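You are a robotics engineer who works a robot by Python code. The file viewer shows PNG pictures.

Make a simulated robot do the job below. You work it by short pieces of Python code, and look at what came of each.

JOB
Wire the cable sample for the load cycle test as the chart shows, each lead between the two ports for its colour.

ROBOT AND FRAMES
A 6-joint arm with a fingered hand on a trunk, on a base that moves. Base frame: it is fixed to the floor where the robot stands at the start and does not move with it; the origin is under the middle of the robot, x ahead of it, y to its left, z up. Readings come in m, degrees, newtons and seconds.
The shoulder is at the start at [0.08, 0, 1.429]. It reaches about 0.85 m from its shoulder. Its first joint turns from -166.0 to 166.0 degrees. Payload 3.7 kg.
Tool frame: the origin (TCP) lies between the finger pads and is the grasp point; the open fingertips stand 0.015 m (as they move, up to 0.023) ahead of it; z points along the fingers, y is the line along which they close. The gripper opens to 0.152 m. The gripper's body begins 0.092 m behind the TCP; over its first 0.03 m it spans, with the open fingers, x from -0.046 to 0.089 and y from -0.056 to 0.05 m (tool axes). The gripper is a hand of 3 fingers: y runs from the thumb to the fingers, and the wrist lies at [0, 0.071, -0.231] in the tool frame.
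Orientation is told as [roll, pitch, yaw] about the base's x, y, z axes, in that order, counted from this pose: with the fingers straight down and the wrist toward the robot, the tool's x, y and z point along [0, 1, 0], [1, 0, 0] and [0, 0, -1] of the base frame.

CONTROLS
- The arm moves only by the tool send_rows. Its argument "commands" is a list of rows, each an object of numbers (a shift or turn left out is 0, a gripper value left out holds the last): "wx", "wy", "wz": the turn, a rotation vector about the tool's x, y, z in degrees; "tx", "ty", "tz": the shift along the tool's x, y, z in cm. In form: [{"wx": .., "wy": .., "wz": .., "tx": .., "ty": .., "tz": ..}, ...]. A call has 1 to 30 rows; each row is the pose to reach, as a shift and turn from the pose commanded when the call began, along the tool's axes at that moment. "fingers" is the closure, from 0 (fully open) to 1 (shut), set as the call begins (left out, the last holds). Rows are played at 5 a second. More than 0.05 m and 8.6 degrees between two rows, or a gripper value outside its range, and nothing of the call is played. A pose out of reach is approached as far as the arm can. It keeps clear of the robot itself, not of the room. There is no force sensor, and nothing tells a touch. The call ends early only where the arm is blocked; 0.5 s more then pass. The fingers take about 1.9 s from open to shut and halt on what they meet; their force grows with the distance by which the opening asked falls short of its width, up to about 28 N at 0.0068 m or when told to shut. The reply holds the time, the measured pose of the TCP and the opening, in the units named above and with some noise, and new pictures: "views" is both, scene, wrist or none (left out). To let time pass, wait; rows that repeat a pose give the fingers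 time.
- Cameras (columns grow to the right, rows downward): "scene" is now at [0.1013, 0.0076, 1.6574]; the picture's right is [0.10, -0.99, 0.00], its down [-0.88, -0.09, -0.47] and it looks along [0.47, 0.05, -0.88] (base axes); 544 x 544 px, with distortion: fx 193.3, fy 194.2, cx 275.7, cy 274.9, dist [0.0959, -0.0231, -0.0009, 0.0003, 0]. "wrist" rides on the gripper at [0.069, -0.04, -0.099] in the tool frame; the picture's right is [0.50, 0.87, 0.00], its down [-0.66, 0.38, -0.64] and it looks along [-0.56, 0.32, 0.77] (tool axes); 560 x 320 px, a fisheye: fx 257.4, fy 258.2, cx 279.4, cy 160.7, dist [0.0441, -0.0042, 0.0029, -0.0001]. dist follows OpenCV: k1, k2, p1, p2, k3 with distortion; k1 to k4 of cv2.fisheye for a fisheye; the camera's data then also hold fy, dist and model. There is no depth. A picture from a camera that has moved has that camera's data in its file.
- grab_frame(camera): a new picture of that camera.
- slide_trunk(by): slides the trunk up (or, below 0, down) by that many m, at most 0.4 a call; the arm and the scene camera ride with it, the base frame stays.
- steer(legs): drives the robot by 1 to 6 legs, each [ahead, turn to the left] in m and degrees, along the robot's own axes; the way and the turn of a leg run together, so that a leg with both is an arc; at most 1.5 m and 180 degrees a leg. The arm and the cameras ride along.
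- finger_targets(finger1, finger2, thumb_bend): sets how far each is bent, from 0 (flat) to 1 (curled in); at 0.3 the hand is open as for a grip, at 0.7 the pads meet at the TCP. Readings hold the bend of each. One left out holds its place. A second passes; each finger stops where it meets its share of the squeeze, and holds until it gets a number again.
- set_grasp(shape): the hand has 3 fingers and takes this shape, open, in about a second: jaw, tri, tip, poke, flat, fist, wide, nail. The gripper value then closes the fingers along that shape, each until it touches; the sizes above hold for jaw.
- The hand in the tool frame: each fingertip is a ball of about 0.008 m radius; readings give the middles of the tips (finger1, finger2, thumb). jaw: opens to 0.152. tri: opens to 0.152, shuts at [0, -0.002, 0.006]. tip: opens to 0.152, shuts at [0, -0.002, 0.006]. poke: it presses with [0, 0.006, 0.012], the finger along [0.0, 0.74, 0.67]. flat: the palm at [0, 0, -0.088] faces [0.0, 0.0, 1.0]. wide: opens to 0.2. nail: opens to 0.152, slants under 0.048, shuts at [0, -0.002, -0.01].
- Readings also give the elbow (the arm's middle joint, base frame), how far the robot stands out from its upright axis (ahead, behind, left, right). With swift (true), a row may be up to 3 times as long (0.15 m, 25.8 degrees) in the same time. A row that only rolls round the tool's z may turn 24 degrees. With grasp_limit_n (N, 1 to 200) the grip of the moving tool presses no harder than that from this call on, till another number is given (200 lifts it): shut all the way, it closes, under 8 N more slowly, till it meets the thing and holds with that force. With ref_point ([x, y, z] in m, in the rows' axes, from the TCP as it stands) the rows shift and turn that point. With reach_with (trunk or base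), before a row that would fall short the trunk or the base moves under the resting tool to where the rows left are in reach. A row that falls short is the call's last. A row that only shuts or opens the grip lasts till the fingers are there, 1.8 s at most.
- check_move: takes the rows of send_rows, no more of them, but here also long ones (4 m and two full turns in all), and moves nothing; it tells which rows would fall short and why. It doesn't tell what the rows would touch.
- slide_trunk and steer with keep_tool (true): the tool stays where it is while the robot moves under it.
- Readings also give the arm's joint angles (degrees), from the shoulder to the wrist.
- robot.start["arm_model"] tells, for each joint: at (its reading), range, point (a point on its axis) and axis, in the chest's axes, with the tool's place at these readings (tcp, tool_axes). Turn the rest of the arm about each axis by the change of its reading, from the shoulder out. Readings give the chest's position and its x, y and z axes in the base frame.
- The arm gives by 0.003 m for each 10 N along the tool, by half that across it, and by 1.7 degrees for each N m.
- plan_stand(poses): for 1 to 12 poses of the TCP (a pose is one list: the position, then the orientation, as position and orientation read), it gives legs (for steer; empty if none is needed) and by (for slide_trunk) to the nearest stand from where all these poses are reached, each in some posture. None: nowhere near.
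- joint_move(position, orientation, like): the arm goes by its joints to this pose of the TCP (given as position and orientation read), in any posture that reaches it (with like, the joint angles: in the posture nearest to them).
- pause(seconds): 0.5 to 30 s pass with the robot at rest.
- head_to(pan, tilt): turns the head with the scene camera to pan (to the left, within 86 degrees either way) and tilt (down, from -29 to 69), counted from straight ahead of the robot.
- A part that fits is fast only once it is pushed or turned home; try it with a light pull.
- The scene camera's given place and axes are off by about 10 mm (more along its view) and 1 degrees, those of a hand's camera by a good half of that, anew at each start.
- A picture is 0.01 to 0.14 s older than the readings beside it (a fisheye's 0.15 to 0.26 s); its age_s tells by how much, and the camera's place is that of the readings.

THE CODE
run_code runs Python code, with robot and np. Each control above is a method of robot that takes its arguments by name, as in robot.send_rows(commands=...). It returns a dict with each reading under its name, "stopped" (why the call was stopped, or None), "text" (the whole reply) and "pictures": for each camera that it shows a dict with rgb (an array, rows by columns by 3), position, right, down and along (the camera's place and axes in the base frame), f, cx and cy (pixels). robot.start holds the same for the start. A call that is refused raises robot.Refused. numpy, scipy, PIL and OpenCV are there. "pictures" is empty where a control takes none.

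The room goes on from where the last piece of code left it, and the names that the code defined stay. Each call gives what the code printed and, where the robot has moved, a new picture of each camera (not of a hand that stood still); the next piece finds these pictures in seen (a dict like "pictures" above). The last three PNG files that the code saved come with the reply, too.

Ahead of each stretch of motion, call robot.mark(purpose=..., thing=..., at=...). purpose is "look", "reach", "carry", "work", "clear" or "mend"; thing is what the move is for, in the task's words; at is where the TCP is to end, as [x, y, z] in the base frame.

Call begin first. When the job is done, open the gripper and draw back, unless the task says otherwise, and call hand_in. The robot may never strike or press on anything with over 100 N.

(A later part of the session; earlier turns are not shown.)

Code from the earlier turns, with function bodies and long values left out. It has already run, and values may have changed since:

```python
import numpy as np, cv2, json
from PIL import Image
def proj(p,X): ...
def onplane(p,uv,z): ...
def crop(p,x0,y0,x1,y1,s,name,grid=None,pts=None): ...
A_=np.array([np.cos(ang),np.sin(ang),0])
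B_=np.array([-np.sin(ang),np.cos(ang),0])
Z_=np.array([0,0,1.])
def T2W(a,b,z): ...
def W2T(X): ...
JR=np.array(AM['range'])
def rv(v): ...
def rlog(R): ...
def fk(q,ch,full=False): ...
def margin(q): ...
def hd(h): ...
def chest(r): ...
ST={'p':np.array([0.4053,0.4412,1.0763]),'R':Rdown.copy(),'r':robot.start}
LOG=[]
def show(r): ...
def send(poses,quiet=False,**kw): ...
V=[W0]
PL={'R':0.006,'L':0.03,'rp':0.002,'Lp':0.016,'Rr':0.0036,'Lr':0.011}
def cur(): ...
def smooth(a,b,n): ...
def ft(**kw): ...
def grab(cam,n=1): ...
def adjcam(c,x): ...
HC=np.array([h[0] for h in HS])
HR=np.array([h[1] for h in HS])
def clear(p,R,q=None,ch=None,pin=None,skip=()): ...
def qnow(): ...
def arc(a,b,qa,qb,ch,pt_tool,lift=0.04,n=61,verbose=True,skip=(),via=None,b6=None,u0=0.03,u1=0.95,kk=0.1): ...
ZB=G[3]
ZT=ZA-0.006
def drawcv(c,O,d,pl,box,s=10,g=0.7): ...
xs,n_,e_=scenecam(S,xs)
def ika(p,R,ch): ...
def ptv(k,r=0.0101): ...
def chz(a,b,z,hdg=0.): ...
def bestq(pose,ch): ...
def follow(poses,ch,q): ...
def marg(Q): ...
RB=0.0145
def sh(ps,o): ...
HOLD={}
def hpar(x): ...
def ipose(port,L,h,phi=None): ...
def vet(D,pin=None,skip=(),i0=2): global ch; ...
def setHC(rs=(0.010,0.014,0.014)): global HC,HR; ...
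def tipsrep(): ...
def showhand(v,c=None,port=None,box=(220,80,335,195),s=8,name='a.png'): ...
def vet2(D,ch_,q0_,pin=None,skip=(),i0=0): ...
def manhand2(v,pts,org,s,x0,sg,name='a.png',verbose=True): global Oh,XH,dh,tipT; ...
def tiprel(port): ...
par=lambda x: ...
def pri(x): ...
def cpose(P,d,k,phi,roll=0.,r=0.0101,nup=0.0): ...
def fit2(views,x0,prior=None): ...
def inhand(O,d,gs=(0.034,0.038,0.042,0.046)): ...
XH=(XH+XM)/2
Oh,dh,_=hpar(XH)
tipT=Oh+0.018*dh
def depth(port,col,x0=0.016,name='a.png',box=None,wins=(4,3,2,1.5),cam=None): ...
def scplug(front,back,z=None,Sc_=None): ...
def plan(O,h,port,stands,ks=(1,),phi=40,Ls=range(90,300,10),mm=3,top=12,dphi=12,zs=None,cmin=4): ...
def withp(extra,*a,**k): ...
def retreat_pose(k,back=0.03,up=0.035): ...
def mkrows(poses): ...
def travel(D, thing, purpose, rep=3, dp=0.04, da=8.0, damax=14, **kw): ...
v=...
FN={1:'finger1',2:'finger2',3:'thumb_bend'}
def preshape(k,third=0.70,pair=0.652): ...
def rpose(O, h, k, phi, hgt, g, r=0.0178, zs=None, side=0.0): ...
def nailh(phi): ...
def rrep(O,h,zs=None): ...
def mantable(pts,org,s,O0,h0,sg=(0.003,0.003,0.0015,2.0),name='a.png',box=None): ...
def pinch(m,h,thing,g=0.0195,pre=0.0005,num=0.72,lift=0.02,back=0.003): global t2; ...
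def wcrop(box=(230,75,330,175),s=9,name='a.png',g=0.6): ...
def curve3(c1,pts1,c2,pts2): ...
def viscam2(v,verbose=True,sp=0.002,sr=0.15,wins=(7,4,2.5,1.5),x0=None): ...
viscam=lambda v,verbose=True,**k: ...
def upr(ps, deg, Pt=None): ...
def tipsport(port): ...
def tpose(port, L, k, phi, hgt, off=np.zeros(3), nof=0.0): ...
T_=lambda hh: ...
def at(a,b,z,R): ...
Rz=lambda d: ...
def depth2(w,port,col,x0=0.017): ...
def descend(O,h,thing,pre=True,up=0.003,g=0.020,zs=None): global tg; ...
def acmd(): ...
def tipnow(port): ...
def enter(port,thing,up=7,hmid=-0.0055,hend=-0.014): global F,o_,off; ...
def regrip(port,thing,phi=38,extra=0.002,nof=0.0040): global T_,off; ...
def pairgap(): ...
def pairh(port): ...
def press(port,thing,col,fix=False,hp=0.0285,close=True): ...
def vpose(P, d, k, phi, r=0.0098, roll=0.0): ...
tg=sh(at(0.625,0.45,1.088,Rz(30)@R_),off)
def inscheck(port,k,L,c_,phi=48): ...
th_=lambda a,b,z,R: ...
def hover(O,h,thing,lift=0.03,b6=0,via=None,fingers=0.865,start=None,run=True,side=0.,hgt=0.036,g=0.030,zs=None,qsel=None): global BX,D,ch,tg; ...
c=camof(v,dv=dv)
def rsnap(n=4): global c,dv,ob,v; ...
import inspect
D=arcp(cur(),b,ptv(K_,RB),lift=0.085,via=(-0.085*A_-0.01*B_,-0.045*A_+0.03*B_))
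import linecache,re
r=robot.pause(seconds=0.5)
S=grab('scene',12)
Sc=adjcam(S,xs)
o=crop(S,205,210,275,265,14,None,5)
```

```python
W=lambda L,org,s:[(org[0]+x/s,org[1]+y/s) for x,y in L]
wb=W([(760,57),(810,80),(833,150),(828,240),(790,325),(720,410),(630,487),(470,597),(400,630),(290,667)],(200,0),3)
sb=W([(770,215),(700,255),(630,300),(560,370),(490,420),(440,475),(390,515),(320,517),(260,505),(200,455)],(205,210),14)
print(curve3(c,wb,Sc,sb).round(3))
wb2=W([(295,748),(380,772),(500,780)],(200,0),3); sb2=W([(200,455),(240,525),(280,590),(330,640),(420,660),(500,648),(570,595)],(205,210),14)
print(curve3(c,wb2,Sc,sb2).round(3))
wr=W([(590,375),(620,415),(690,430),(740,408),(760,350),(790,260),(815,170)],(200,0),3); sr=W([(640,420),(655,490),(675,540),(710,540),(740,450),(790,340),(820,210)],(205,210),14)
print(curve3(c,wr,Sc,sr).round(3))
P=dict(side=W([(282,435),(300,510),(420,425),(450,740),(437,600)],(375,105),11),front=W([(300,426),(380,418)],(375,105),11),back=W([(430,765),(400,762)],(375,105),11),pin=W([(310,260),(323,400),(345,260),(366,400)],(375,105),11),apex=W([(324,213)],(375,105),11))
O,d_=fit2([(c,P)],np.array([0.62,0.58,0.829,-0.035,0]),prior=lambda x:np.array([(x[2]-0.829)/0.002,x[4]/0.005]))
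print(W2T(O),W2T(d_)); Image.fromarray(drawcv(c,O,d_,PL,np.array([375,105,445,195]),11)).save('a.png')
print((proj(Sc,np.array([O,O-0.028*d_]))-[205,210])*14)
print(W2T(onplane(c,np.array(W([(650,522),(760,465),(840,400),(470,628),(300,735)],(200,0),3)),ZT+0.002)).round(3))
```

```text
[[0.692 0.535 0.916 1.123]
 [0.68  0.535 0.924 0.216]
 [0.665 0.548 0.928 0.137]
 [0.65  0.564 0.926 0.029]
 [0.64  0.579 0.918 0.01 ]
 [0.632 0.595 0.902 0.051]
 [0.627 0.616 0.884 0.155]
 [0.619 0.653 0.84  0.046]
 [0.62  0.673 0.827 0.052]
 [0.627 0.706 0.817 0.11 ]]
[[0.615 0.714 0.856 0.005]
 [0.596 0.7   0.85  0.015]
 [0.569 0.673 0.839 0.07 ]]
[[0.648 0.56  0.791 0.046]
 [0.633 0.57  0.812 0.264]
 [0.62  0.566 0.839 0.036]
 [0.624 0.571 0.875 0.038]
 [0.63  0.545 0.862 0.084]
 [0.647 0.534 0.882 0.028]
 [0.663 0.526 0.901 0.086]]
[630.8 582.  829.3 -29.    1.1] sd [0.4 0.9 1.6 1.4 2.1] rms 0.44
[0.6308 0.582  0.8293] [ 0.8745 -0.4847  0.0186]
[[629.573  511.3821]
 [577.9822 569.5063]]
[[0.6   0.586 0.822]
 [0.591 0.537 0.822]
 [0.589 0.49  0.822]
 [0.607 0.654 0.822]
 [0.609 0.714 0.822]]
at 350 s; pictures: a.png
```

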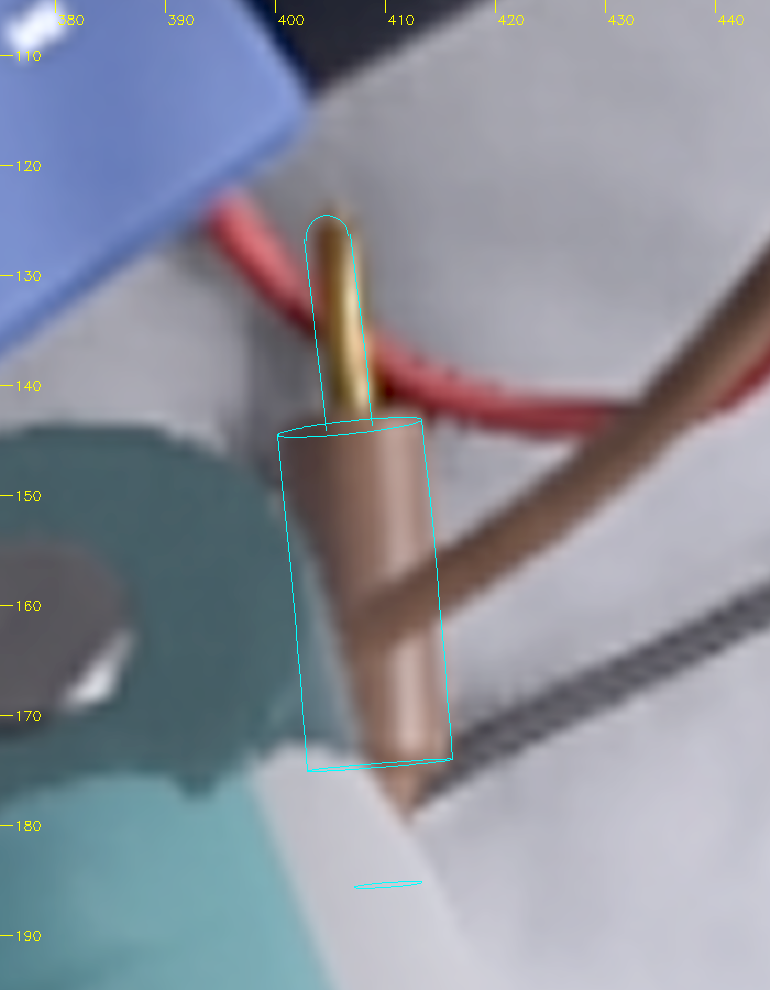

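```python
h=-29.
print(JR)
for k in (2,3):
  for st in [(0.011,0.419,1.25),(0.011,0.419,1.339),(0.011,0.419,1.42),(0.011,0.50,1.339),(0.011,0.58,1.339),(0.011,0.58,1.25)]:
    for hh in (-29,-15):
        a=rpose(O,hh,k,46,0.015,0.017); s=ika(*a,chz(*st))
        print(k,st,hh,[(round(margin(q)),q.round().astype(int).tolist()) for q in sorted(s,key=margin)[::-1][:2]], clear(*a) if st[2]==1.25 and st[1]<0.45 else '')
```

```text
[[-164.  164.]
 [ -66.  124.]
 [   0.    0.]
 [   2.  147.]
 [-164.  164.]
 [-115.   55.]
 [-172.  172.]]
2 (0.011, 0.419, 1.25) -29 [(-3, [-33, 44, 0, 55, -37, -118, 4]), (-63, [-33, 44, 0, 55, 143, 118, -176])] {'table': (3, 0), 'box': (8, 8), 'chart': (183, 8), 'plugs': (59, 8)}
2 (0.011, 0.419, 1.25) -15 [(0, [-32, 35, 0, 72, -41, -115, -15]), (-60, [-32, 35, 0, 72, 139, 115, 165])] {'table': (3, 0), 'box': (8, 8), 'chart': (183, 8), 'plugs': (59, 8)}
2 (0.011, 0.419, 1.339) -29 [(15, [-33, 53, 0, 17, -32, -94, 21]), (-39, [-33, 53, 0, 17, 148, 94, -159])] 
2 (0.011, 0.419, 1.339) -15 [(15, [-32, 36, 0, 52, -37, -100, -2]), (-45, [-32, 36, 0, 52, 143, 100, 178])] 
2 (0.011, 0.419, 1.42) -29 [] 
2 (0.011, 0.419, 1.42) -15 [] 
2 (0.011, 0.5, 1.339) -29 [(11, [-25, 35, 0, 53, -36, -104, 4]), (-49, [-25, 35, 0, 53, 144, 104, -176])] 
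2 (0.011, 0.5, 1.339) -15 [(15, [-24, 27, 0, 68, -39, -100, -13]), (-45, [-24, 27, 0, 68, 141, 100, 167])] 
2 (0.011, 0.58, 1.339) -29 [(12, [-16, 29, 0, 65, -38, -103, -7]), (-48, [-16, 29, 0, 65, 142, 103, 173])] 
2 (0.011, 0.58, 1.339) -15 [(19, [-14, 22, 0, 76, -40, -96, -23]), (-41, [-14, 22, 0, 76, 140, 96, 157])] 
2 (0.011, 0.58, 1.25) -29 [(-2, [-16, 30, 0, 82, -43, -117, -20]), (-62, [-16, 30, 0, 82, 137, 117, 160])] 
2 (0.011, 0.58, 1.25) -15 [(5, [-14, 24, 0, 91, -42, -110, -35]), (-55, [-14, 24, 0, 91, 138, 110, 145])] 
3 (0.011, 0.419, 1.25) -29 [(46, [-39, 25, 0, 75, -80, -69, -102]), (-14, [-39, 25, 0, 75, 100, 69, 78])] {'table': (3, 0), 'box': (2, 14), 'chart': (177, 14), 'plugs': (52, 14)}
3 (0.011, 0.419, 1.25) -15 [(59, [-35, 16, 0, 88, -71, -53, -113]), (2, [-35, 16, 0, 88, 109, 53, 67])] {'table': (3, 0), 'box': (2, 14), 'chart': (176, 14), 'plugs': (52, 14)}
3 (0.011, 0.419, 1.339) -29 [(48, [-39, 28, 0, 50, -89, -67, -79]), (-12, [-39, 28, 0, 50, 91, 67, 101])] 
3 (0.011, 0.419, 1.339) -15 [(65, [-35, 17, 0, 67, -87, -49, -88]), (6, [-35, 17, 0, 67, 93, 49, 92])] 
3 (0.011, 0.419, 1.42) -29 [] 
3 (0.011, 0.419, 1.42) -15 [(26, [-35, 28, 0, 28, -110, -53, -52]), (2, [-35, 28, 0, 28, 70, 53, 128])] 
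3 (0.011, 0.5, 1.339) -29 [(57, [-29, 17, 0, 67, -87, -58, -87]), (-3, [-29, 17, 0, 67, 93, 58, 93])] 
3 (0.011, 0.5, 1.339) -15 [(69, [-24, 10, 0, 78, -84, -39, -94]), (16, [-24, 10, 0, 78, 96, 39, 86])] 
3 (0.011, 0.58, 1.339) -29 [(68, [-18, 11, 0, 76, -85, -47, -91]), (8, [-18, 11, 0, 76, 95, 47, 89])] 
3 (0.011, 0.58, 1.339) -15 [(64, [-11, 5, 0, 83, -79, -26, -100]), (29, [-11, 5, 0, 83, 101, 26, 80])] 
3 (0.011, 0.58, 1.25) -29 [(52, [-18, 11, 0, 95, -68, -52, -116]), (3, [-18, 11, 0, 95, 112, 52, 64])] 
3 (0.011, 0.58, 1.25) -15 [(38, [-11, 6, 0, 103, -49, -35, -134]), (20, [-11, 6, 0, 103, 131, 35, 46])]
at 350 s; pictures: none, as the robot has not moved
```

```python
ch=chest(ST['r'])
for k in (2,3):
    for L in range(90,215,15): print(k,L,inscheck('EARTH',k,L,ch))
r_=plan(O,h,'EARTH',[(0.011,0.419,1.339)],ks=(2,3),phi=46,dphi=3,Ls=range(90,220,10),top=20)
```

```text
2 90 None
2 105 None
2 120 None
2 135 None
2 150 (17, [-39, 39, 0, 49, 115, 36, 28], 13)
2 165 (-2, [-34, 30, 0, 66, 149, 25, -9], -20)
2 180 (47, [-27, 26, 0, 73, 18, -26, 119], 124)
2 195 (64, [-20, 26, 0, 73, 51, -39, 85], 98)
2 210 (54, [-13, 30, 0, 66, 66, -56, 66], 78)
3 90 None
3 105 None
3 120 None
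3 135 None
3 150 None
3 165 None
3 180 None
3 195 (21, [-26, 43, 0, 58, -2, -93, 11], 10)
3 210 (21, [-22, 43, 0, 59, 1, -94, -8], -7)
(140, (0.011, 0.419, 1.339), 3, 210, 'm', 13, 'box', 6, 'chart', 117, 'plugs', 11, [-39, 28, 0, 49, -89, -67, -78], [-22, 42, 0, 60, 1, -93, -8])
(147, (0.011, 0.419, 1.339), 3, 200, 'm', 11, 'box', 6, 'chart', 121, 'plugs', 13, [-39, 28, 0, 49, -89, -67, -78], [-25, 42, 0, 60, -1, -93, 5])
(153, (0.011, 0.419, 1.339), 3, 190, 'm', 10, 'box', 6, 'chart', 123, 'plugs', 15, [-39, 28, 0, 49, -89, -67, -78], [-27, 43, 0, 58, -3, -92, 17])
(160, (0.011, 0.419, 1.339), 3, 180, 'm', 9, 'box', 6, 'chart', 122, 'plugs', 17, [-39, 28, 0, 49, -89, -67, -78], [-30, 45, 0, 53, -4, -90, 29])
(160, (0.011, 0.419, 1.339), 2, 180, 'm', 3, 'box', 12, 'chart', 122, 'plugs', 10, [-34, 52, 0, 17, -32, -94, 21], [-27, 25, 0, 73, 19, -24, 118])
(167, (0.011, 0.419, 1.339), 3, 170, 'm', 9, 'box', 6, 'chart', 119, 'plugs', 20, [-39, 28, 0, 49, -89, -67, -78], [-32, 50, 0, 44, -6, -87, 42])
(167, (0.011, 0.419, 1.339), 2, 170, 'm', 5, 'box', 12, 'chart', 119, 'plugs', 13, [-34, 52, 0, 17, -32, -94, 21], [-32, 28, 0, 69, -17, -23, 155])
at 350 s; pictures: none, as the robot has not moved
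```

```python
ts=[(i,w['r']['time']) for i,w in enumerate(V) if 'r' in w]
sel=[]
for T in (245.5,249.8,251.3,284.5,289.8,340.5):
    i=min(ts,key=lambda x:abs(x[1]-T))[0]; sel.append(i); print(T,V[i]['r']['time'])
ims=[(255*(crop(V[i],252,92,306,152,7,None,10)/255.)**0.5).astype(np.uint8) for i in sel]
Image.fromarray(np.vstack([np.hstack(ims[:3]),np.hstack(ims[3:])])).save('a.png')
```

```text
245.5 245.5
249.8 249.8
251.3 251.3
284.5 284.5
289.8 289.8
340.5 340.5
at 350 s; pictures: a.png
```

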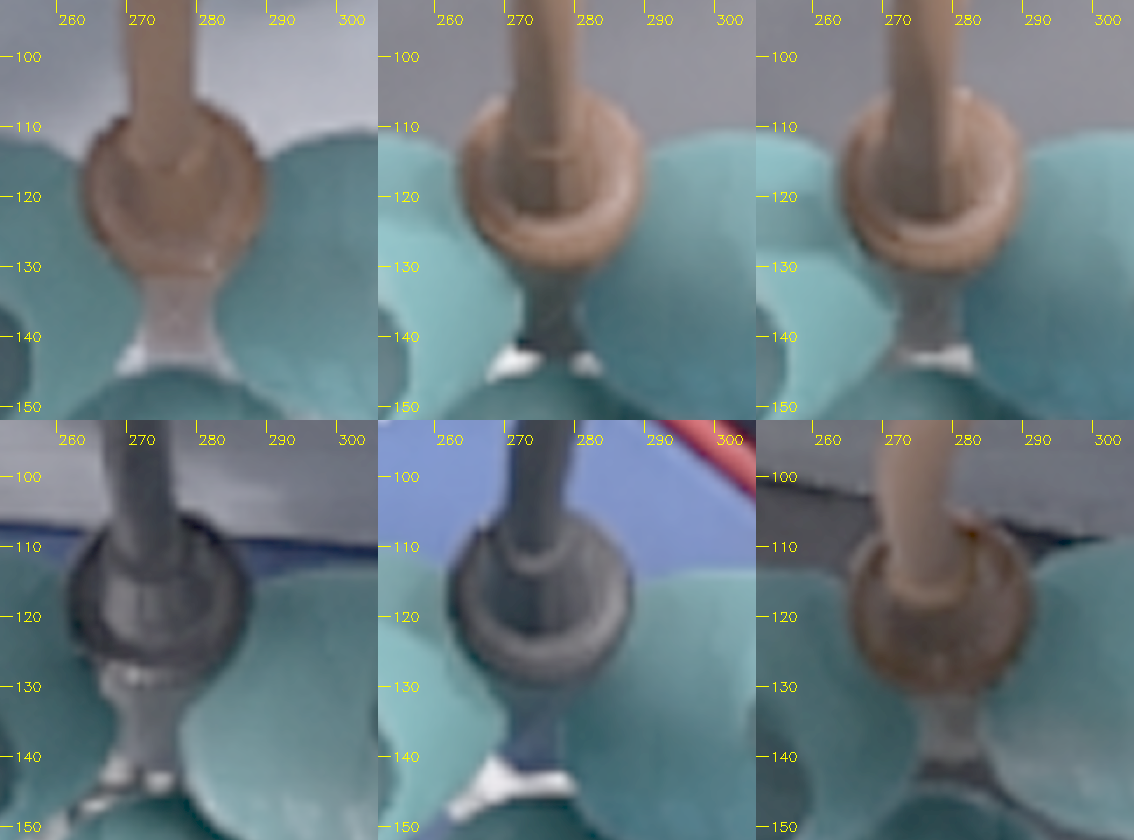

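```python
def dens(P,n=8):
    P=np.array(P,float)[:,:3]; return np.vstack([np.linspace(P[i],P[i+1],n,endpoint=False) for i in range(len(P)-1)]+[P[-1:]])
def cabclear(D,CAB,pin=None):
    out={}
    for nm,P in CAB.items():
        X=dens(P); best=(1e9,)
        for i,(p,R) in enumerate(D):
            C=p+HC@R.T; Rr=HR
            if pin is not None: C=np.vstack([C,p+R@pin]); Rr=np.r_[Rr,0.002]
            d=np.linalg.norm(W2T(C)[:,None]-X[None],axis=2).min(1)-Rr-0.002
            if d.min()<best[0]: best=(d.min(),int(d.argmin()),i)
        out[nm]=(round(best[0]*1000),)+best[1:]
    return out
CAB=dict(brown=[(0.696,0.543,0.915),(0.68,0.535,0.926),(0.665,0.548,0.928),(0.65,0.564,0.926),(0.64,0.579,0.918),(0.632,0.595,0.902),(0.627,0.616,0.884),(0.619,0.653,0.84),(0.62,0.673,0.827),(0.627,0.706,0.824),(0.615,0.714,0.85)],
 brown2=[(0.615,0.714,0.85),(0.596,0.7,0.845),(0.569,0.673,0.835),(0.575,0.63,0.826),(0.597,0.602,0.828)],red=[(0.64,0.575,0.822),(0.625,0.56,0.83),(0.63,0.545,0.862),(0.647,0.534,0.882),(0.663,0.526,0.901)])
K_=2; PHI=46; h=-29.
setHC((0.018,0.018,0.018))
for hg,g_ in ((0.036,0.030),(0.030,0.035),(0.015,0.017)):
    t_=rpose(O,h,2,46,hg,g_); print(cabclear([t_],CAB),bestq(t_,ch)[1])
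hover(O,h,'brown lead second plug',lift=0.05,b6=0,via=(-0.06*A_,-0.09*A_-0.02*Z_),run=False,hgt=0.034,g=0.032)
print(cabclear(D,CAB)); print(np.array([W2T(p) for p,R in D[::6]]).round(3))
```

```text
{'brown': (1, 8, 0), 'brown2': (20, 0, 0), 'red': (29, 12, 0)} 8.2705350398669
{'brown': (5, 9, 0), 'brown2': (14, 0, 0), 'red': (31, 6, 0)} 8.909083367363621
{'brown': (-5, 10, 0), 'brown2': (16, 1, 0), 'red': (11, 12, 0)} 18.038994610079538
q end [ -35.   44.    0.   40.  -33. -107.   14.] margin -3 min|q6| 39.0 max dq 4.2 {'table': (22, 12, 60), 'box': (18, 6, 60), 'chart': (112, 14, 0), 'plugs': (32, 0, 0)}
q end [ -35.   44.    0.   40.  -33. -107.   14.] margin -3.5 min|q6| 39.0 {'table': (22, 12, 60), 'box': (18, 6, 60), 'chart': (119, 14, 2), 'plugs': (36, 0, 2)}
{'brown': (2, 8, 60), 'brown2': (18, 0, 60), 'red': (30, 12, 60)}
[[0.678 0.692 0.926]
 [0.658 0.687 0.939]
 [0.638 0.678 0.949]
 [0.619 0.666 0.954]
 [0.602 0.653 0.954]
 [0.587 0.639 0.95 ]
 [0.576 0.626 0.941]
 [0.572 0.616 0.928]
 [0.574 0.607 0.911]
 [0.585 0.601 0.89 ]
 [0.605 0.596 0.864]]
at 350 s; pictures: none, as the robot has not moved
```

```python
def hover(O,h,thing,lift=0.03,b6=0,via=None,fingers=0.865,start=None,run=True,side=0.,hgt=0.036,g=0.030,zs=None,qsel=None,purpose='reach'):
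    global tg,D,ch,BX
    ch=chest(ST['r']); tg=rpose(O,h,K_,PHI,hgt,g,side=side,zs=zs); a=cur() if start is None else start; qa=follow([a],ch,qnow())[0]; qb=bestq(tg,ch)[0] if qsel is None else qsel
    if qb is None: print('no reach'); return False
    D=arc(a,tg,qa,qb,ch,np.array([0,0,0.01]),lift=lift,b6=b6,via=via,u0=0.05,u1=0.92); m_,c_=vet(D) if start is None else (marg(follow(D,ch,qa)),99)
    if not run or m_<2 or c_<6: return False
    if start is not None:
        robot.mark(purpose='clear',thing='seated plug',at=start[0].tolist()); send(smooth(cur(),start,3),fingers=fingers,quiet=True)
    if not travel(D,thing,purpose,fingers=fingers): return False
    rsnap(6); u=proj(c,O-0.014*hd(h))[0].round().astype(int); BX=(u[0]-40,max(0,u[1]-40),u[0]+40,max(0,u[1]-40)+80); wcrop(BX,11,'a.png',0.55); print(BX); return True
ok=hover(O,h,'brown lead second plug',lift=0.05,b6=14,via=(-0.06*A_,-0.09*A_-0.02*Z_),hgt=0.034,g=0.032,purpose='mend'); print(ok)
if ok: Image.fromarray(drawcv(c,O,hd(h),PL,np.array(BX),11)).save('b.png')
```

```text
q end [ -35.   44.    0.   40.  -33. -107.   14.] margin -2 min|q6| 39.0 max dq 5.1 {'table': (22, 12, 60), 'box': (18, 6, 60), 'chart': (112, 14, 0), 'plugs': (32, 0, 0)}
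q end [ -35.   44.    0.   40.  -33. -107.   14.] margin -2.0 min|q6| 39.0 {'table': (22, 12, 60), 'box': (18, 6, 60), 'chart': (119, 14, 2), 'plugs': (36, 0, 2)}
False
at 350 s; pictures: none, as the robot has not moved
```

```python
Q=follow(D,ch,qnow()); print(Q[::5].round())
```

```text
[[ -39.   41.    0.   49.  -62.  -39. -151.]
 [ -40.   36.    0.   61.  -54.  -44. -157.]
 [ -38.   33.    0.   72.  -46.  -51. -154.]
 [ -35.   30.    0.   82.  -40.  -59. -145.]
 [ -33.   27.    0.   90.  -36.  -66. -132.]
 [ -30.   24.    0.   96.  -34.  -73. -115.]
 [ -29.   21.    0.  100.  -35.  -82.  -95.]
 [ -30.   20.    0.  101.  -37.  -92.  -74.]
 [ -32.   20.    0.   98.  -40. -103.  -52.]
 [ -35.   24.    0.   90.  -41. -112.  -31.]
 [ -36.   30.    0.   76.  -39. -117.  -10.]
 [ -36.   39.    0.   55.  -34. -115.   10.]
 [ -35.   44.    0.   40.  -33. -107.   14.]]
at 350 s; pictures: none, as the robot has not moved
```

```python
tg=rpose(O,h,2,46,0.034,0.032); qb=bestq(tg,ch)[0]; qa=qnow(); setHC((0.018,0.018,0.018)); res=[]
for b6 in (14,22,30):
    for va in (0.03,0.05,0.07):
        for u1 in (0.92,1.0):
            D=arc(cur(),tg,qa,qb,ch,np.array([0,0,0.01]),lift=0.04,b6=b6,via=(-0.06*A_,-va*A_-0.025*Z_),u0=0.05,u1=u1,verbose=False); Q=follow(D,ch,qa); cc=cabclear(D[:-4],CAB)
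            print(b6,va,u1,round(marg(Q),1),cc['brown'])
```

```text
14 0.03 0.92 1.7 (2, 8, 56)
14 0.03 1.0 4.5 (0, 8, 56)
14 0.05 0.92 0.7 (5, 8, 56)
14 0.05 1.0 3.9 (3, 8, 56)
14 0.07 0.92 -0.2 (8, 8, 56)
14 0.07 1.0 3.2 (6, 8, 56)
22 0.03 0.92 2.1 (2, 8, 56)
22 0.03 1.0 5.1 (0, 8, 56)
22 0.05 0.92 1.2 (5, 8, 56)
22 0.05 1.0 4.6 (4, 8, 56)
22 0.07 0.92 0.3 (8, 8, 56)
22 0.07 1.0 4.0 (7, 8, 56)
30 0.03 0.92 2.3 (2, 8, 56)
30 0.03 1.0 5.5 (1, 8, 56)
30 0.05 0.92 1.4 (5, 8, 56)
30 0.05 1.0 5.1 (4, 8, 56)
30 0.07 0.92 0.5 (8, 8, 56)
30 0.07 1.0 4.6 (7, 8, 56)
at 350 s; pictures: none, as the robot has not moved
```

```python
D=arc(cur(),tg,qa,qb,ch,np.array([0,0,0.01]),lift=0.04,b6=22,via=(-0.06*A_,-0.06*A_-0.025*Z_),u0=0.05,u1=1.0); m_,c_=vet(D)
def look(O,h,half=40):
    global BX
    rsnap(6); u=proj(c,O-0.014*hd(h))[0].round().astype(int); BX=(u[0]-half,max(0,u[1]-half),u[0]+half,max(0,u[1]-half)+2*half); wcrop(BX,11,'a.png',0.55); print(BX); Image.fromarray(drawcv(c,O,hd(h),PL,np.array(BX),11)).save('b.png')
if m_>3 and c_>8 and travel(D,'brown lead second plug','mend',fingers=0.865): look(O,h)
```

```text
q end [ -35.   44.    0.   40.  -33. -107.   14.] margin 4 min|q6| 39.0 max dq 7.5 {'table': (22, 12, 60), 'box': (18, 6, 60), 'chart': (112, 14, 0), 'plugs': (32, 0, 0)}
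q end [ -35.   44.    0.   40.  -33. -107.   14.] margin 4.3 min|q6| 39.0 {'table': (22, 12, 60), 'box': (18, 6, 60), 'chart': (119, 14, 2), 'plugs': (35, 0, 2)}
t 355.7 stopped None tcp [0.6038 0.5951 0.8641] err mm [-1.  -1.3 -0.2] rot [ 0.2 -0.2 -0. ] q [-34.8, 43.2, 0.0, 41.4, -32.6, -106.9, 13.9] w 0.02 bend [0.65, 0.65, 0.64] chz 1.3384
no ports
(np.int64(243), np.int64(61), np.int64(323), np.int64(141))
at 356 s; pictures: scene, wrist, a.png, b.png
```

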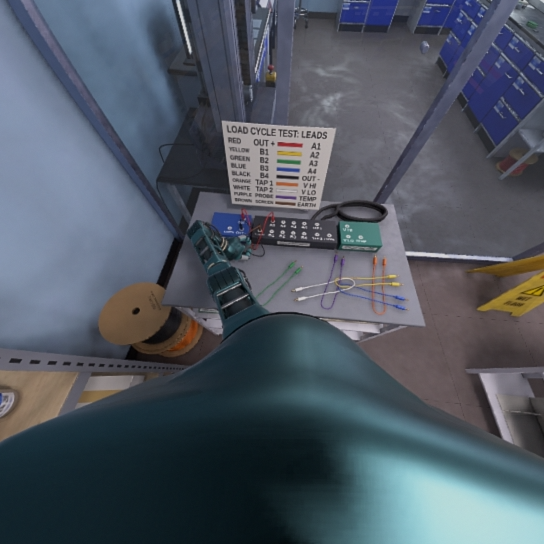

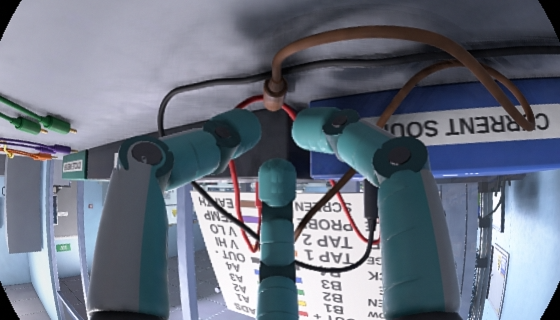

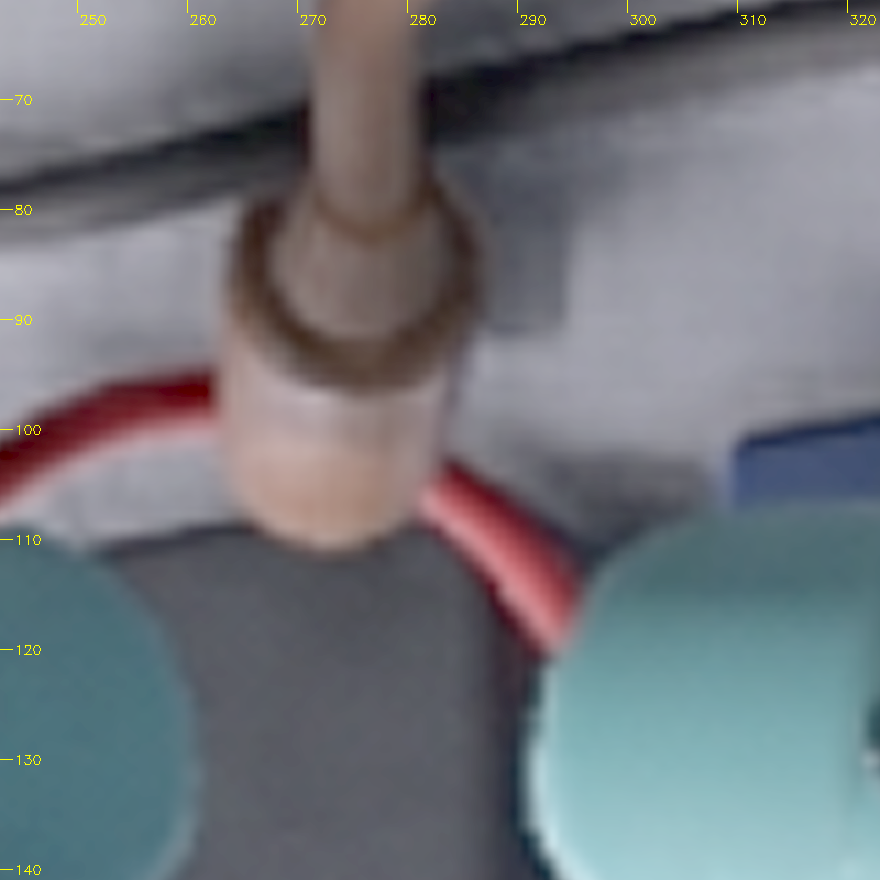

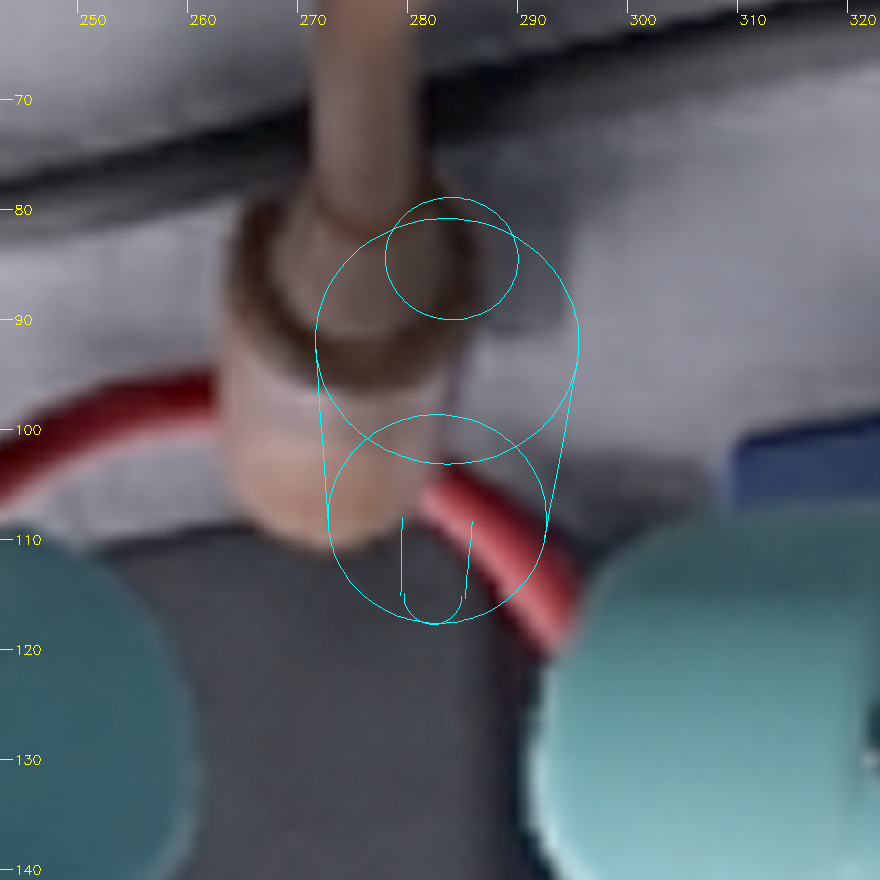

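```python
cprev=viscam(V[-2],False)[0]
O1,d1=fit2([(cprev,P)],np.array([0.63,0.58,0.826,-0.03,0]),prior=lambda x:np.array([(x[2]-0.8262)/0.0003,x[4]/0.003])); print(W2T(O1))
pts=dict(back=[(232,265),(486,268),(360,392),(275,358),(445,352),(262,200),(455,200)],front=[(330,551),(255,520),(400,522)],side=[(219,400),(220,450),(452,410)])
O,h=mantable(pts,(243,61),11,O1,-29); print(W2T(O),h); rrep(O,h)
print('axial shift vs top view',round((O-O1)@hd(h)*1000,1))
```

```text
[630.3 580.4 826.2 -28.5   1.6] sd [0.3 0.3 0.3 1.9 3. ] rms 0.445
[0.6303 0.5804 0.8262]
manfit [631.1 574.7 824.1 -33.1] sd [1.  0.6 0.4 0.5] rms 0.32
[0.6311 0.5747 0.8241] -33.129393298684576
reading centres (g,side,height over plug base) [[38.5, 15.9, 35.5], [17.4, 2.1, 54.8], [36.3, -16.4, 35.4]] pair mid [37.4 -0.2 35.5]
axial shift vs top view 3.7
at 356 s; pictures: a.png
```

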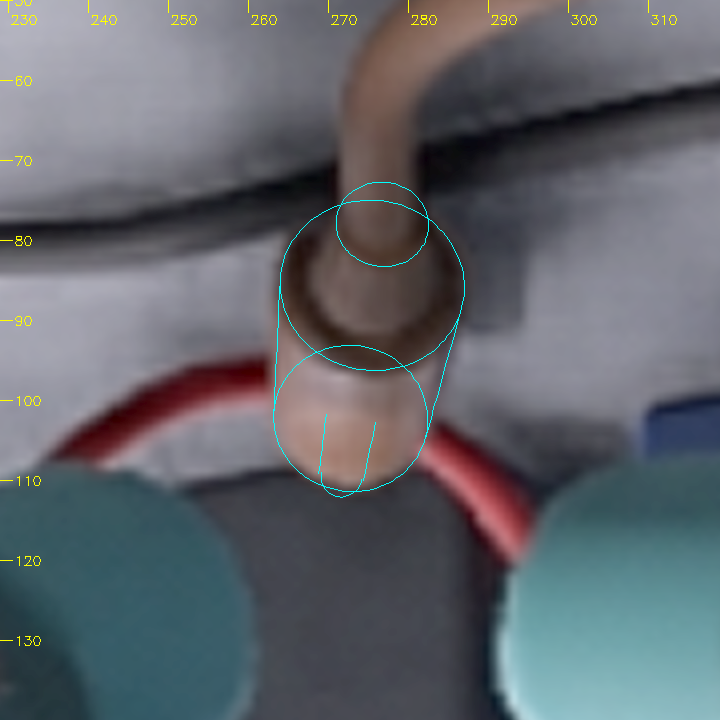

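```python
Xc=onplane(cprev,np.array([[375+312/11,105+108/11]]),ZB)[0]; print(W2T(Xc)); Xb=Xc.copy(); Xb[2]=ZT
print(proj(c,Xb), proj(c,Xb+(O-O1)), 'seen',(243+735/11,61+440/11))
O=O-0.001*hd(h); O[2]=0.8250
descend(O,h,'brown lead second plug',g=0.018)
```

```text
[0.6566 0.5937 0.873 ]
[[314.781  102.6093]] [[307.585  101.2463]] seen (309.8181818181818, 101.0)
out of reach
at 356 s; pictures: none, as the robot has not moved
```

```python
off=acmd(); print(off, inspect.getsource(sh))
for z in (1.338,1.33,1.322,1.315,1.305):
    c_=(ch[0]*[1,1,0]+z*Z_,ch[1])
    out=[]
    for ps in (cur(),sh(rpose(O,h,2,46,0.012,0.017,zs=0.819),off),sh(rpose(O,h+4,2,46,0.012,0.017,zs=0.819),off)):
        q,m=bestq(ps,c_); out.append(None if q is None else (round(m),q[[3,5]].round().tolist()))
    print(z,out,[(L,inscheck('EARTH',2,L,c_)) for L in (140,147)])
```

```text
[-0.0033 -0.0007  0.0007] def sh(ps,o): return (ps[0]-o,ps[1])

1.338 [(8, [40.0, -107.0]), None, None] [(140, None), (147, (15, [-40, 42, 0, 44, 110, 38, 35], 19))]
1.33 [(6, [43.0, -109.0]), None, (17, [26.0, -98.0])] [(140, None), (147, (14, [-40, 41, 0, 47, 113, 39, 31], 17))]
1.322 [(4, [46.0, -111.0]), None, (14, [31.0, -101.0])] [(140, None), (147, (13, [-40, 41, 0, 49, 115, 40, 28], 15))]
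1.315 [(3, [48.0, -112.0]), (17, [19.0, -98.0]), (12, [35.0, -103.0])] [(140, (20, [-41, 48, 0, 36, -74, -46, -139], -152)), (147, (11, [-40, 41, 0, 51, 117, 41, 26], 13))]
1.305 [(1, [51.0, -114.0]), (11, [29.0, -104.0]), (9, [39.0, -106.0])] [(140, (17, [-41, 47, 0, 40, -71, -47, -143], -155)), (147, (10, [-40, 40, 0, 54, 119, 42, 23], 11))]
at 356 s; pictures: none, as the robot has not moved
```

```python
def trunk(by,keep=False):
    r=robot.slide_trunk(by=by,keep_tool=keep) if keep else robot.slide_trunk(by=by)
    z0=ST['r']['chest position'][2]; ST['r']=r; LOG.append({k:v for k,v in r.items() if k!='pictures'})
    if not keep: ST['p']=ST['p']+(r['chest position'][2]-z0)*Z_
    show(r); return r
hh=h+4; Oq=O-0.017*hd(h)+0.017*hd(hh)
robot.mark(purpose='mend',thing='brown lead second plug',at=rpose(Oq,hh,2,46,0.015,0.018)[0].tolist())
trunk(-0.014)
descend(Oq,hh,'brown lead second plug',g=0.018)
Image.fromarray(drawcv(c,O,hd(h),PL,np.array([235,85,325,175]),10)).save('a.png')
```

```text
t 356.6 stopped None tcp [0.6034 0.5955 0.8494] err mm [-1.4 -1.  -1.9] rot [ 0.1 -0.1 -0.1] q [-34.8, 43.3, 0.0, 41.0, -32.6, -106.6, 14.1] w 0.02 bend [0.65, 0.65, 0.64] chz 1.3254
q end [ -33.   48.    0.   30.  -32. -100.   16.] margin 8.7 min|q6| 100.0 {'table': (1, 12, 79), 'box': (6, 8, 69), 'chart': (181, 8, 69), 'plugs': (56, 8, 56)}
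t 357.5 stopped None tcp [0.6035 0.5956 0.8492] err mm [-1.2 -0.9 -2.1] rot [ 0.1 -0.1 -0.1] q [-34.8, 43.3, 0.0, 41.0, -32.6, -106.6, 14.1] w 0.0159 bend [0.65, 0.7, 0.65] chz 1.3255
tips r,z [(0.0183, 0.0064), (0.0088, 0.0054), (0.0177, 0.0062)]
t 359.0 stopped None tcp [0.6183 0.5873 0.8434] err mm [-1.4  1.3 -0.6] rot [ 0.1 -0.1  0.1] q [-33.1, 46.7, 0.0, 32.5, -32.5, -101.3, 15.4] w 0.0159 bend [0.65, 0.7, 0.65] chz 1.3255
tips [[16.1, 8.6, 6.4], [-7.7, 4.3, 5.4], [-0.1, -17.7, 6.2]] gap 30.9
no ports
reading centres (g,side,height over plug base) [[17.9, 15.4, 13.4], [5.2, -0.2, 26.9], [17.3, -15.5, 14.0]] pair mid [17.6 -0.  13.7]
at 359 s; pictures: scene, wrist, a.png
```

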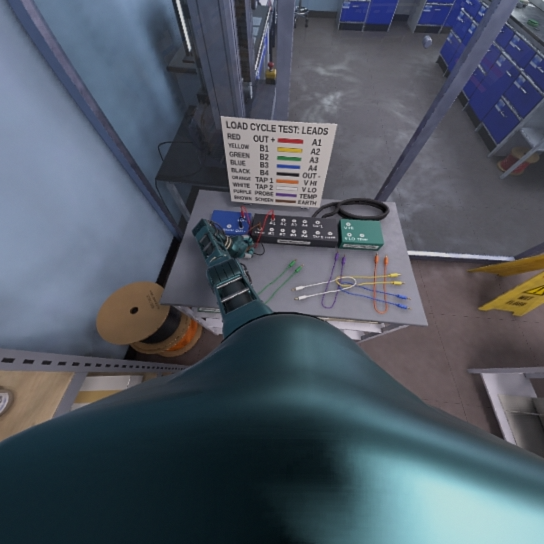

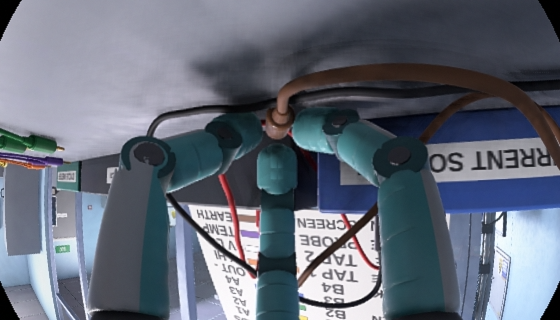

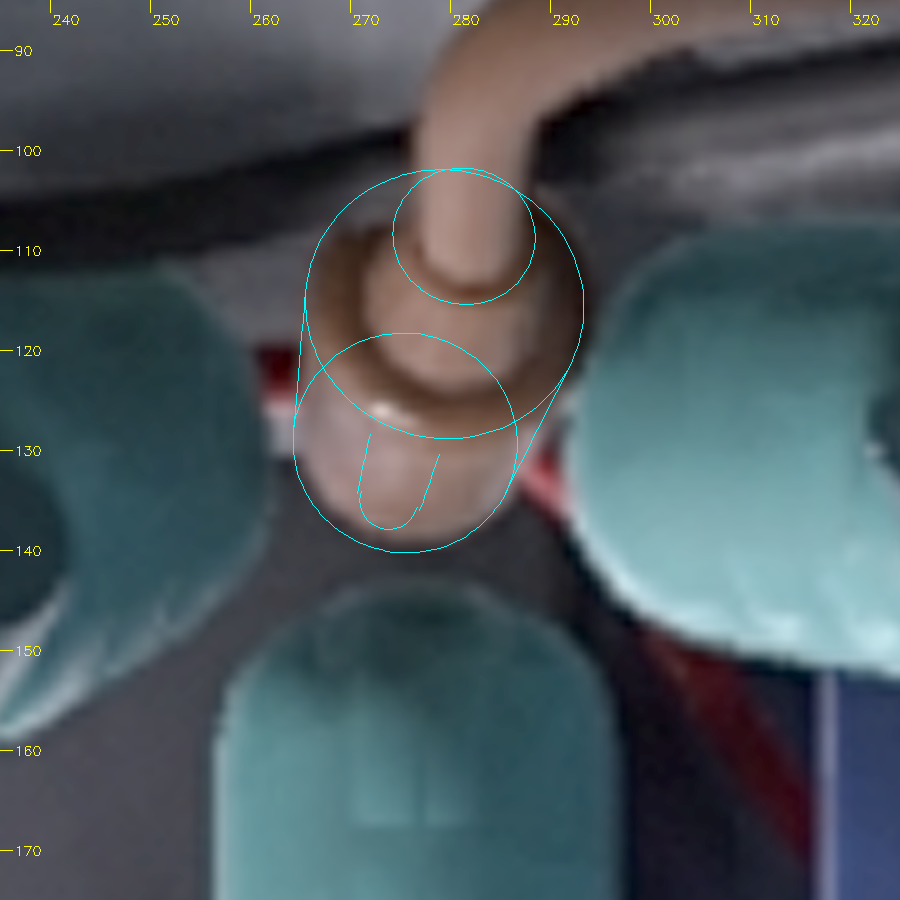

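```python
pts=dict(back=[(305,300),(587,300),(450,428),(345,392),(545,392),(545,205)],front=[(410,545),(330,505),(490,505)],side=[(297,420)])
O,h=mantable(pts,(235,85),10,O,h); m=rrep(O,h)
def nomhand(g=0.017):
    global Oh,dh,XH,tipT
    HOLD.update(k=K_,phi=PHI); XH=np.array([0,-0.005,g-0.001,0,0]); Oh,dh,_=hpar(XH); tipT=Oh+PL['Lp']*dh
def pinchpose(m,h,g=0.017,pre=0.0005):
    p_,R_=cur(); d=hd(h); o=(m[0]-g)*d-m[1]*np.cross(Z_,d); dn=m[2]-(nailh(PHI)-pre); return (p_+o-0.5*dn*Z_,R_),(p_+o-dn*Z_,R_)
nomhand(); t1,t2=pinchpose(m,h); ch=chest(ST['r']); LL=147; port='EARTH'
b=sh(ipose(port,LL,0.012),T2W(-0.0028,0.0008,0)-T2W(0,0,0))
qa=follow([t2],ch,qnow())[0]; qb=[q for q in ika(*b,ch) if q[6]<-100][0]; print(qa.round(),qb.round())
setHC([0.0085 if j==K_ else 0.012 for j in (1,2,3)])
for b6,v0 in ((10,-0.07),(20,-0.07),(20,-0.09)):
    D=arc(t2,b,qa,qb,ch,ptv(K_,RB),lift=0.04,b6=b6,via=(v0*A_-0.02*Z_+0.01*B_,-0.04*A_+0.02*B_),u0=0.04,u1=0.95); print(cabclear(D[4:],CAB,tipT)); vet(D,pin=tipT)
print(np.array([W2T(p+R@tipT) for p,R in D[::6]]).round(3))
```

```text
manfit [630.5 575.3 824.5 -32.7] sd [1.  0.6 0.3 0.4] rms 0.28
reading centres (g,side,height over plug base) [[19.0, 15.2, 13.8], [5.4, 0.4, 27.4], [16.5, -15.6, 14.5]] pair mid [17.7 -0.2 14.2]
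[-33.  49.   0.  28. -32. -99.  17.] [ -39.   41.    0.   48.  -63.  -40. -152.]
q end [ -39.   41.    0.   48.  -63.  -40. -152.] margin 3 min|q6| 40.0 max dq 6.2 {'table': (1, 12, 0), 'box': (6, 8, 0), 'chart': (113, 14, 60), 'plugs': (34, 1, 60)}
{'brown': (1, 8, 3), 'brown2': (19, 0, 0), 'red': (17, 22, 0)}
q end [ -39.   41.    0.   48.  -63.  -40. -152.] margin 3.3 min|q6| 40.0 {'table': (12, 12, 2), 'box': (3, 24, 2), 'chart': (113, 14, 60), 'plugs': (34, 1, 60)}
q end [ -39.   41.    0.   48.  -63.  -40. -152.] margin 4 min|q6| 40.0 max dq 6.9 {'table': (1, 12, 0), 'box': (6, 8, 0), 'chart': (113, 14, 60), 'plugs': (34, 1, 60)}
{'brown': (1, 22, 10), 'brown2': (19, 0, 0), 'red': (17, 22, 0)}
q end [ -39.   41.    0.   48.  -63.  -40. -152.] margin 4.3 min|q6| 40.0 {'table': (12, 12, 2), 'box': (3, 24, 2), 'chart': (113, 14, 60), 'plugs': (34, 1, 60)}
q end [ -39.   41.    0.   48.  -63.  -40. -152.] margin 4 min|q6| 40.0 max dq 7.0 {'table': (1, 12, 0), 'box': (6, 8, 0), 'chart': (113, 14, 60), 'plugs': (34, 1, 60)}
{'brown': (-1, 22, 10), 'brown2': (17, 0, 0), 'red': (16, 22, 0)}
q end [ -39.   41.    0.   48.  -63.  -40. -152.] margin 3.5 min|q6| 40.0 {'table': (12, 12, 2), 'box': (5, 24, 2), 'chart': (113, 14, 60), 'plugs': (34, 1, 60)}
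[[0.651 0.569 0.823]
 [0.634 0.582 0.853]
 [0.626 0.605 0.879]
 [0.622 0.632 0.9  ]
 [0.62  0.657 0.913]
 [0.621 0.676 0.918]
 [0.628 0.687 0.916]
 [0.643 0.691 0.91 ]
 [0.661 0.69  0.903]
 [0.68  0.686 0.895]
 [0.697 0.682 0.885]]
at 359 s; pictures: a.png
```

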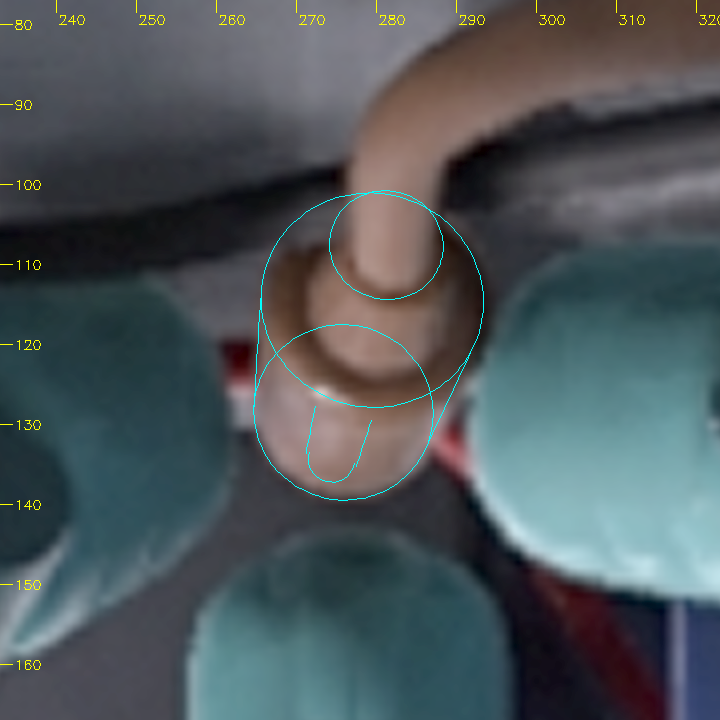

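```python
from scipy.interpolate import CubicSpline
def arcw(a,b,qa,qb,ch,pt,wp,b6=0,u0=0.02,u1=0.95,n=61,ease=0.3,skew=1.0):
    P=np.array([a[0]+a[1]@pt]+[T2W(*w) for w in wp]+[b[0]+b[1]@pt]); L=np.r_[0,np.cumsum(np.linalg.norm(np.diff(P,axis=0),axis=1))]; cs=CubicSpline(L/L[-1],P,bc_type='natural')
    Ra=fk(qa,ch)[1]; Rb=fk(qb,ch)[1]; ea=rlog(a[1]@Ra.T); eb=rlog(b[1]@Rb.T); out=[]
    for s in np.linspace(0,1,n):
        u=np.clip((s-u0)/(u1-u0),0,1); u=(1-ease)*u+ease*(3*u*u-2*u**3); q=qa+(qb-qa)*u; q[5]+=b6*np.sin(np.pi*u**skew)
        R=rv((1-u)*ea+u*eb)@fk(q,ch)[1]; out.append((cs(s)-R@pt,R))
    return out
wp=[(0.592,0.596,0.846),(0.580,0.622,0.885),(0.598,0.662,0.927),(0.655,0.686,0.937)]
for b6,sk in ((15,0.6),(25,0.6),(25,0.8)):
    D=arcw(t2,b,qa,qb,ch,ptv(K_,RB),wp,b6=b6,skew=sk,u0=0.02,u1=0.93); print(cabclear(D[3:],CAB,tipT)); vet(D,pin=tipT)
print(np.array([W2T(p+R@tipT) for p,R in D[::6]]).round(3)); print(follow(D,ch,qa)[::6].round())
```

```text
{'brown': (9, 10, 0), 'brown2': (4, 0, 2), 'red': (3, 22, 0)}
q end [ -39.   41.    0.   48.  -63.  -40. -152.] margin 9.9 min|q6| 40.0 {'table': (4, 12, 2), 'box': (4, 24, 2), 'chart': (113, 14, 60), 'plugs': (34, 1, 60)}
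{'brown': (9, 22, 12), 'brown2': (5, 0, 2), 'red': (4, 22, 0)}
q end [ -39.   41.    0.   48.  -63.  -40. -152.] margin 10.8 min|q6| 40.0 {'table': (4, 12, 2), 'box': (3, 24, 2), 'chart': (113, 14, 60), 'plugs': (34, 1, 60)}
{'brown': (8, 10, 0), 'brown2': (4, 0, 2), 'red': (3, 22, 0)}
q end [ -39.   41.    0.   48.  -63.  -40. -152.] margin 9.6 min|q6| 40.0 {'table': (4, 12, 2), 'box': (4, 24, 2), 'chart': (113, 14, 60), 'plugs': (34, 1, 60)}
[[0.651 0.569 0.823]
 [0.633 0.585 0.835]
 [0.619 0.609 0.854]
 [0.608 0.636 0.875]
 [0.6   0.661 0.893]
 [0.597 0.68  0.903]
 [0.605 0.691 0.908]
 [0.624 0.696 0.909]
 [0.649 0.694 0.905]
 [0.674 0.686 0.897]
 [0.697 0.682 0.885]]
[[ -33.   49.    0.   27.  -32.  -99.   17.]
 [ -33.   27.    0.   72.  -36. -104.   -8.]
 [ -30.   16.    0.   91.  -34.  -93.  -32.]
 [ -26.   12.    0.  100.  -30.  -81.  -58.]
 [ -25.   13.    0.  102.  -27.  -72.  -84.]
 [ -27.   17.    0.  102.  -26.  -67. -108.]
 [ -31.   22.    0.   97.  -29.  -63. -128.]
 [ -36.   27.    0.   88.  -35.  -59. -144.]
 [ -39.   32.    0.   76.  -44.  -52. -154.]
 [ -40.   37.    0.   61.  -55.  -45. -158.]
 [ -39.   41.    0.   48.  -63.  -40. -152.]]
at 359 s; pictures: none, as the robot has not moved
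```

```python
wp=[(0.596,0.595,0.850),(0.580,0.622,0.888),(0.598,0.662,0.929),(0.655,0.686,0.940)]
D=arcw(t2,b,qa,qb,ch,ptv(K_,RB),wp,b6=22,skew=0.65,u0=0.04,u1=0.94); print(cabclear(D[3:],CAB,tipT)); m_,c_=vet(D,pin=tipT)
def pinchgo(t1,t2,D,thing,num=0.72,dp=0.03,da=8.0,rep=3,purpose='carry'):
    robot.mark(purpose='reach',thing=thing,at=t2[0].tolist())
    send([t1,t2,t2]); ft(**{FN[j]:num for j in (1,2,3) if j!=K_}); tipsrep(); HOLD.update(k=K_,phi=PHI)
    if not 0.0185<pairgap()<0.0245: print('gap not as with a barrel'); rsnap(4); wcrop((235,85,325,175),10); return False
    ok=travel(D,thing,purpose,dp=dp,da=da,rep=rep); tipsrep(); rsnap(4); return ok
if m_>5 and pinchgo(t1,t2,D,'brown lead second plug'):
    showhand(v,c,port,box=(235,85,325,175),s=10); tiprel(port)
```

```text
{'brown': (7, 10, 0), 'brown2': (9, 0, 2), 'red': (5, 22, 0)}
q end [ -39.   41.    0.   48.  -63.  -40. -152.] margin 9.0 min|q6| 40.0 {'table': (6, 12, 2), 'box': (4, 24, 2), 'chart': (113, 14, 60), 'plugs': (34, 1, 60)}
t 360.1 stopped None tcp [0.6187 0.5853 0.8404] err mm [-1.7 -0.5 -1.1] rot [ 0.1 -0.3  0.1] q [-32.9, 47.4, 0.0, 30.5, -32.5, -100.2, 16.0] w 0.0155 bend [0.65, 0.7, 0.65] chz 1.3255
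t 361.0 stopped None tcp [0.6187 0.5856 0.8404] err mm [-1.7 -0.2 -1.1] rot [ 0.1 -0.1  0.2] q [-32.9, 47.3, 0.0, 30.6, -32.4, -100.2, 16.0] w 0.0062 bend [0.67, 0.7, 0.7] chz 1.3255
tips r,z [(0.0125, 0.0067), (0.0088, 0.0054), (0.0121, 0.0079)]
tips [[11.0, 6.0, 6.7], [-7.7, 4.3, 5.4], [-0.2, -12.1, 7.9]] gap 21.3
t 366.9 stopped None tcp [0.6793 0.6911 0.9196] err mm [-2.  -0.7 -0.5] rot [ 0.1 -0.2  0. ] q [-39.4, 40.6, 0.0, 49.3, -62.4, -39.8, -152.6] w 0.0057 bend [0.68, 0.7, 0.7] chz 1.3255
tips [[8.7, 4.5, 7.4], [-7.7, 4.3, 5.4], [0.3, -12.5, 9.0]] gap 19.0
rings {'SCREEN': 13, 'B1': 20, 'B2': 20, 'B3': 17, 'OUT-': 17, 'OUT+': 26} dv [-1.7  0.6  0.6] [ 0.08 -0.07  0.09] med 0.11 actual-cmd [-2.9  0.1  0.7]
tip rel port [ 0.  -0.4 12.7] tilt deg [0.2 0.3]
at 368 s; pictures: scene, wrist, a.png
```

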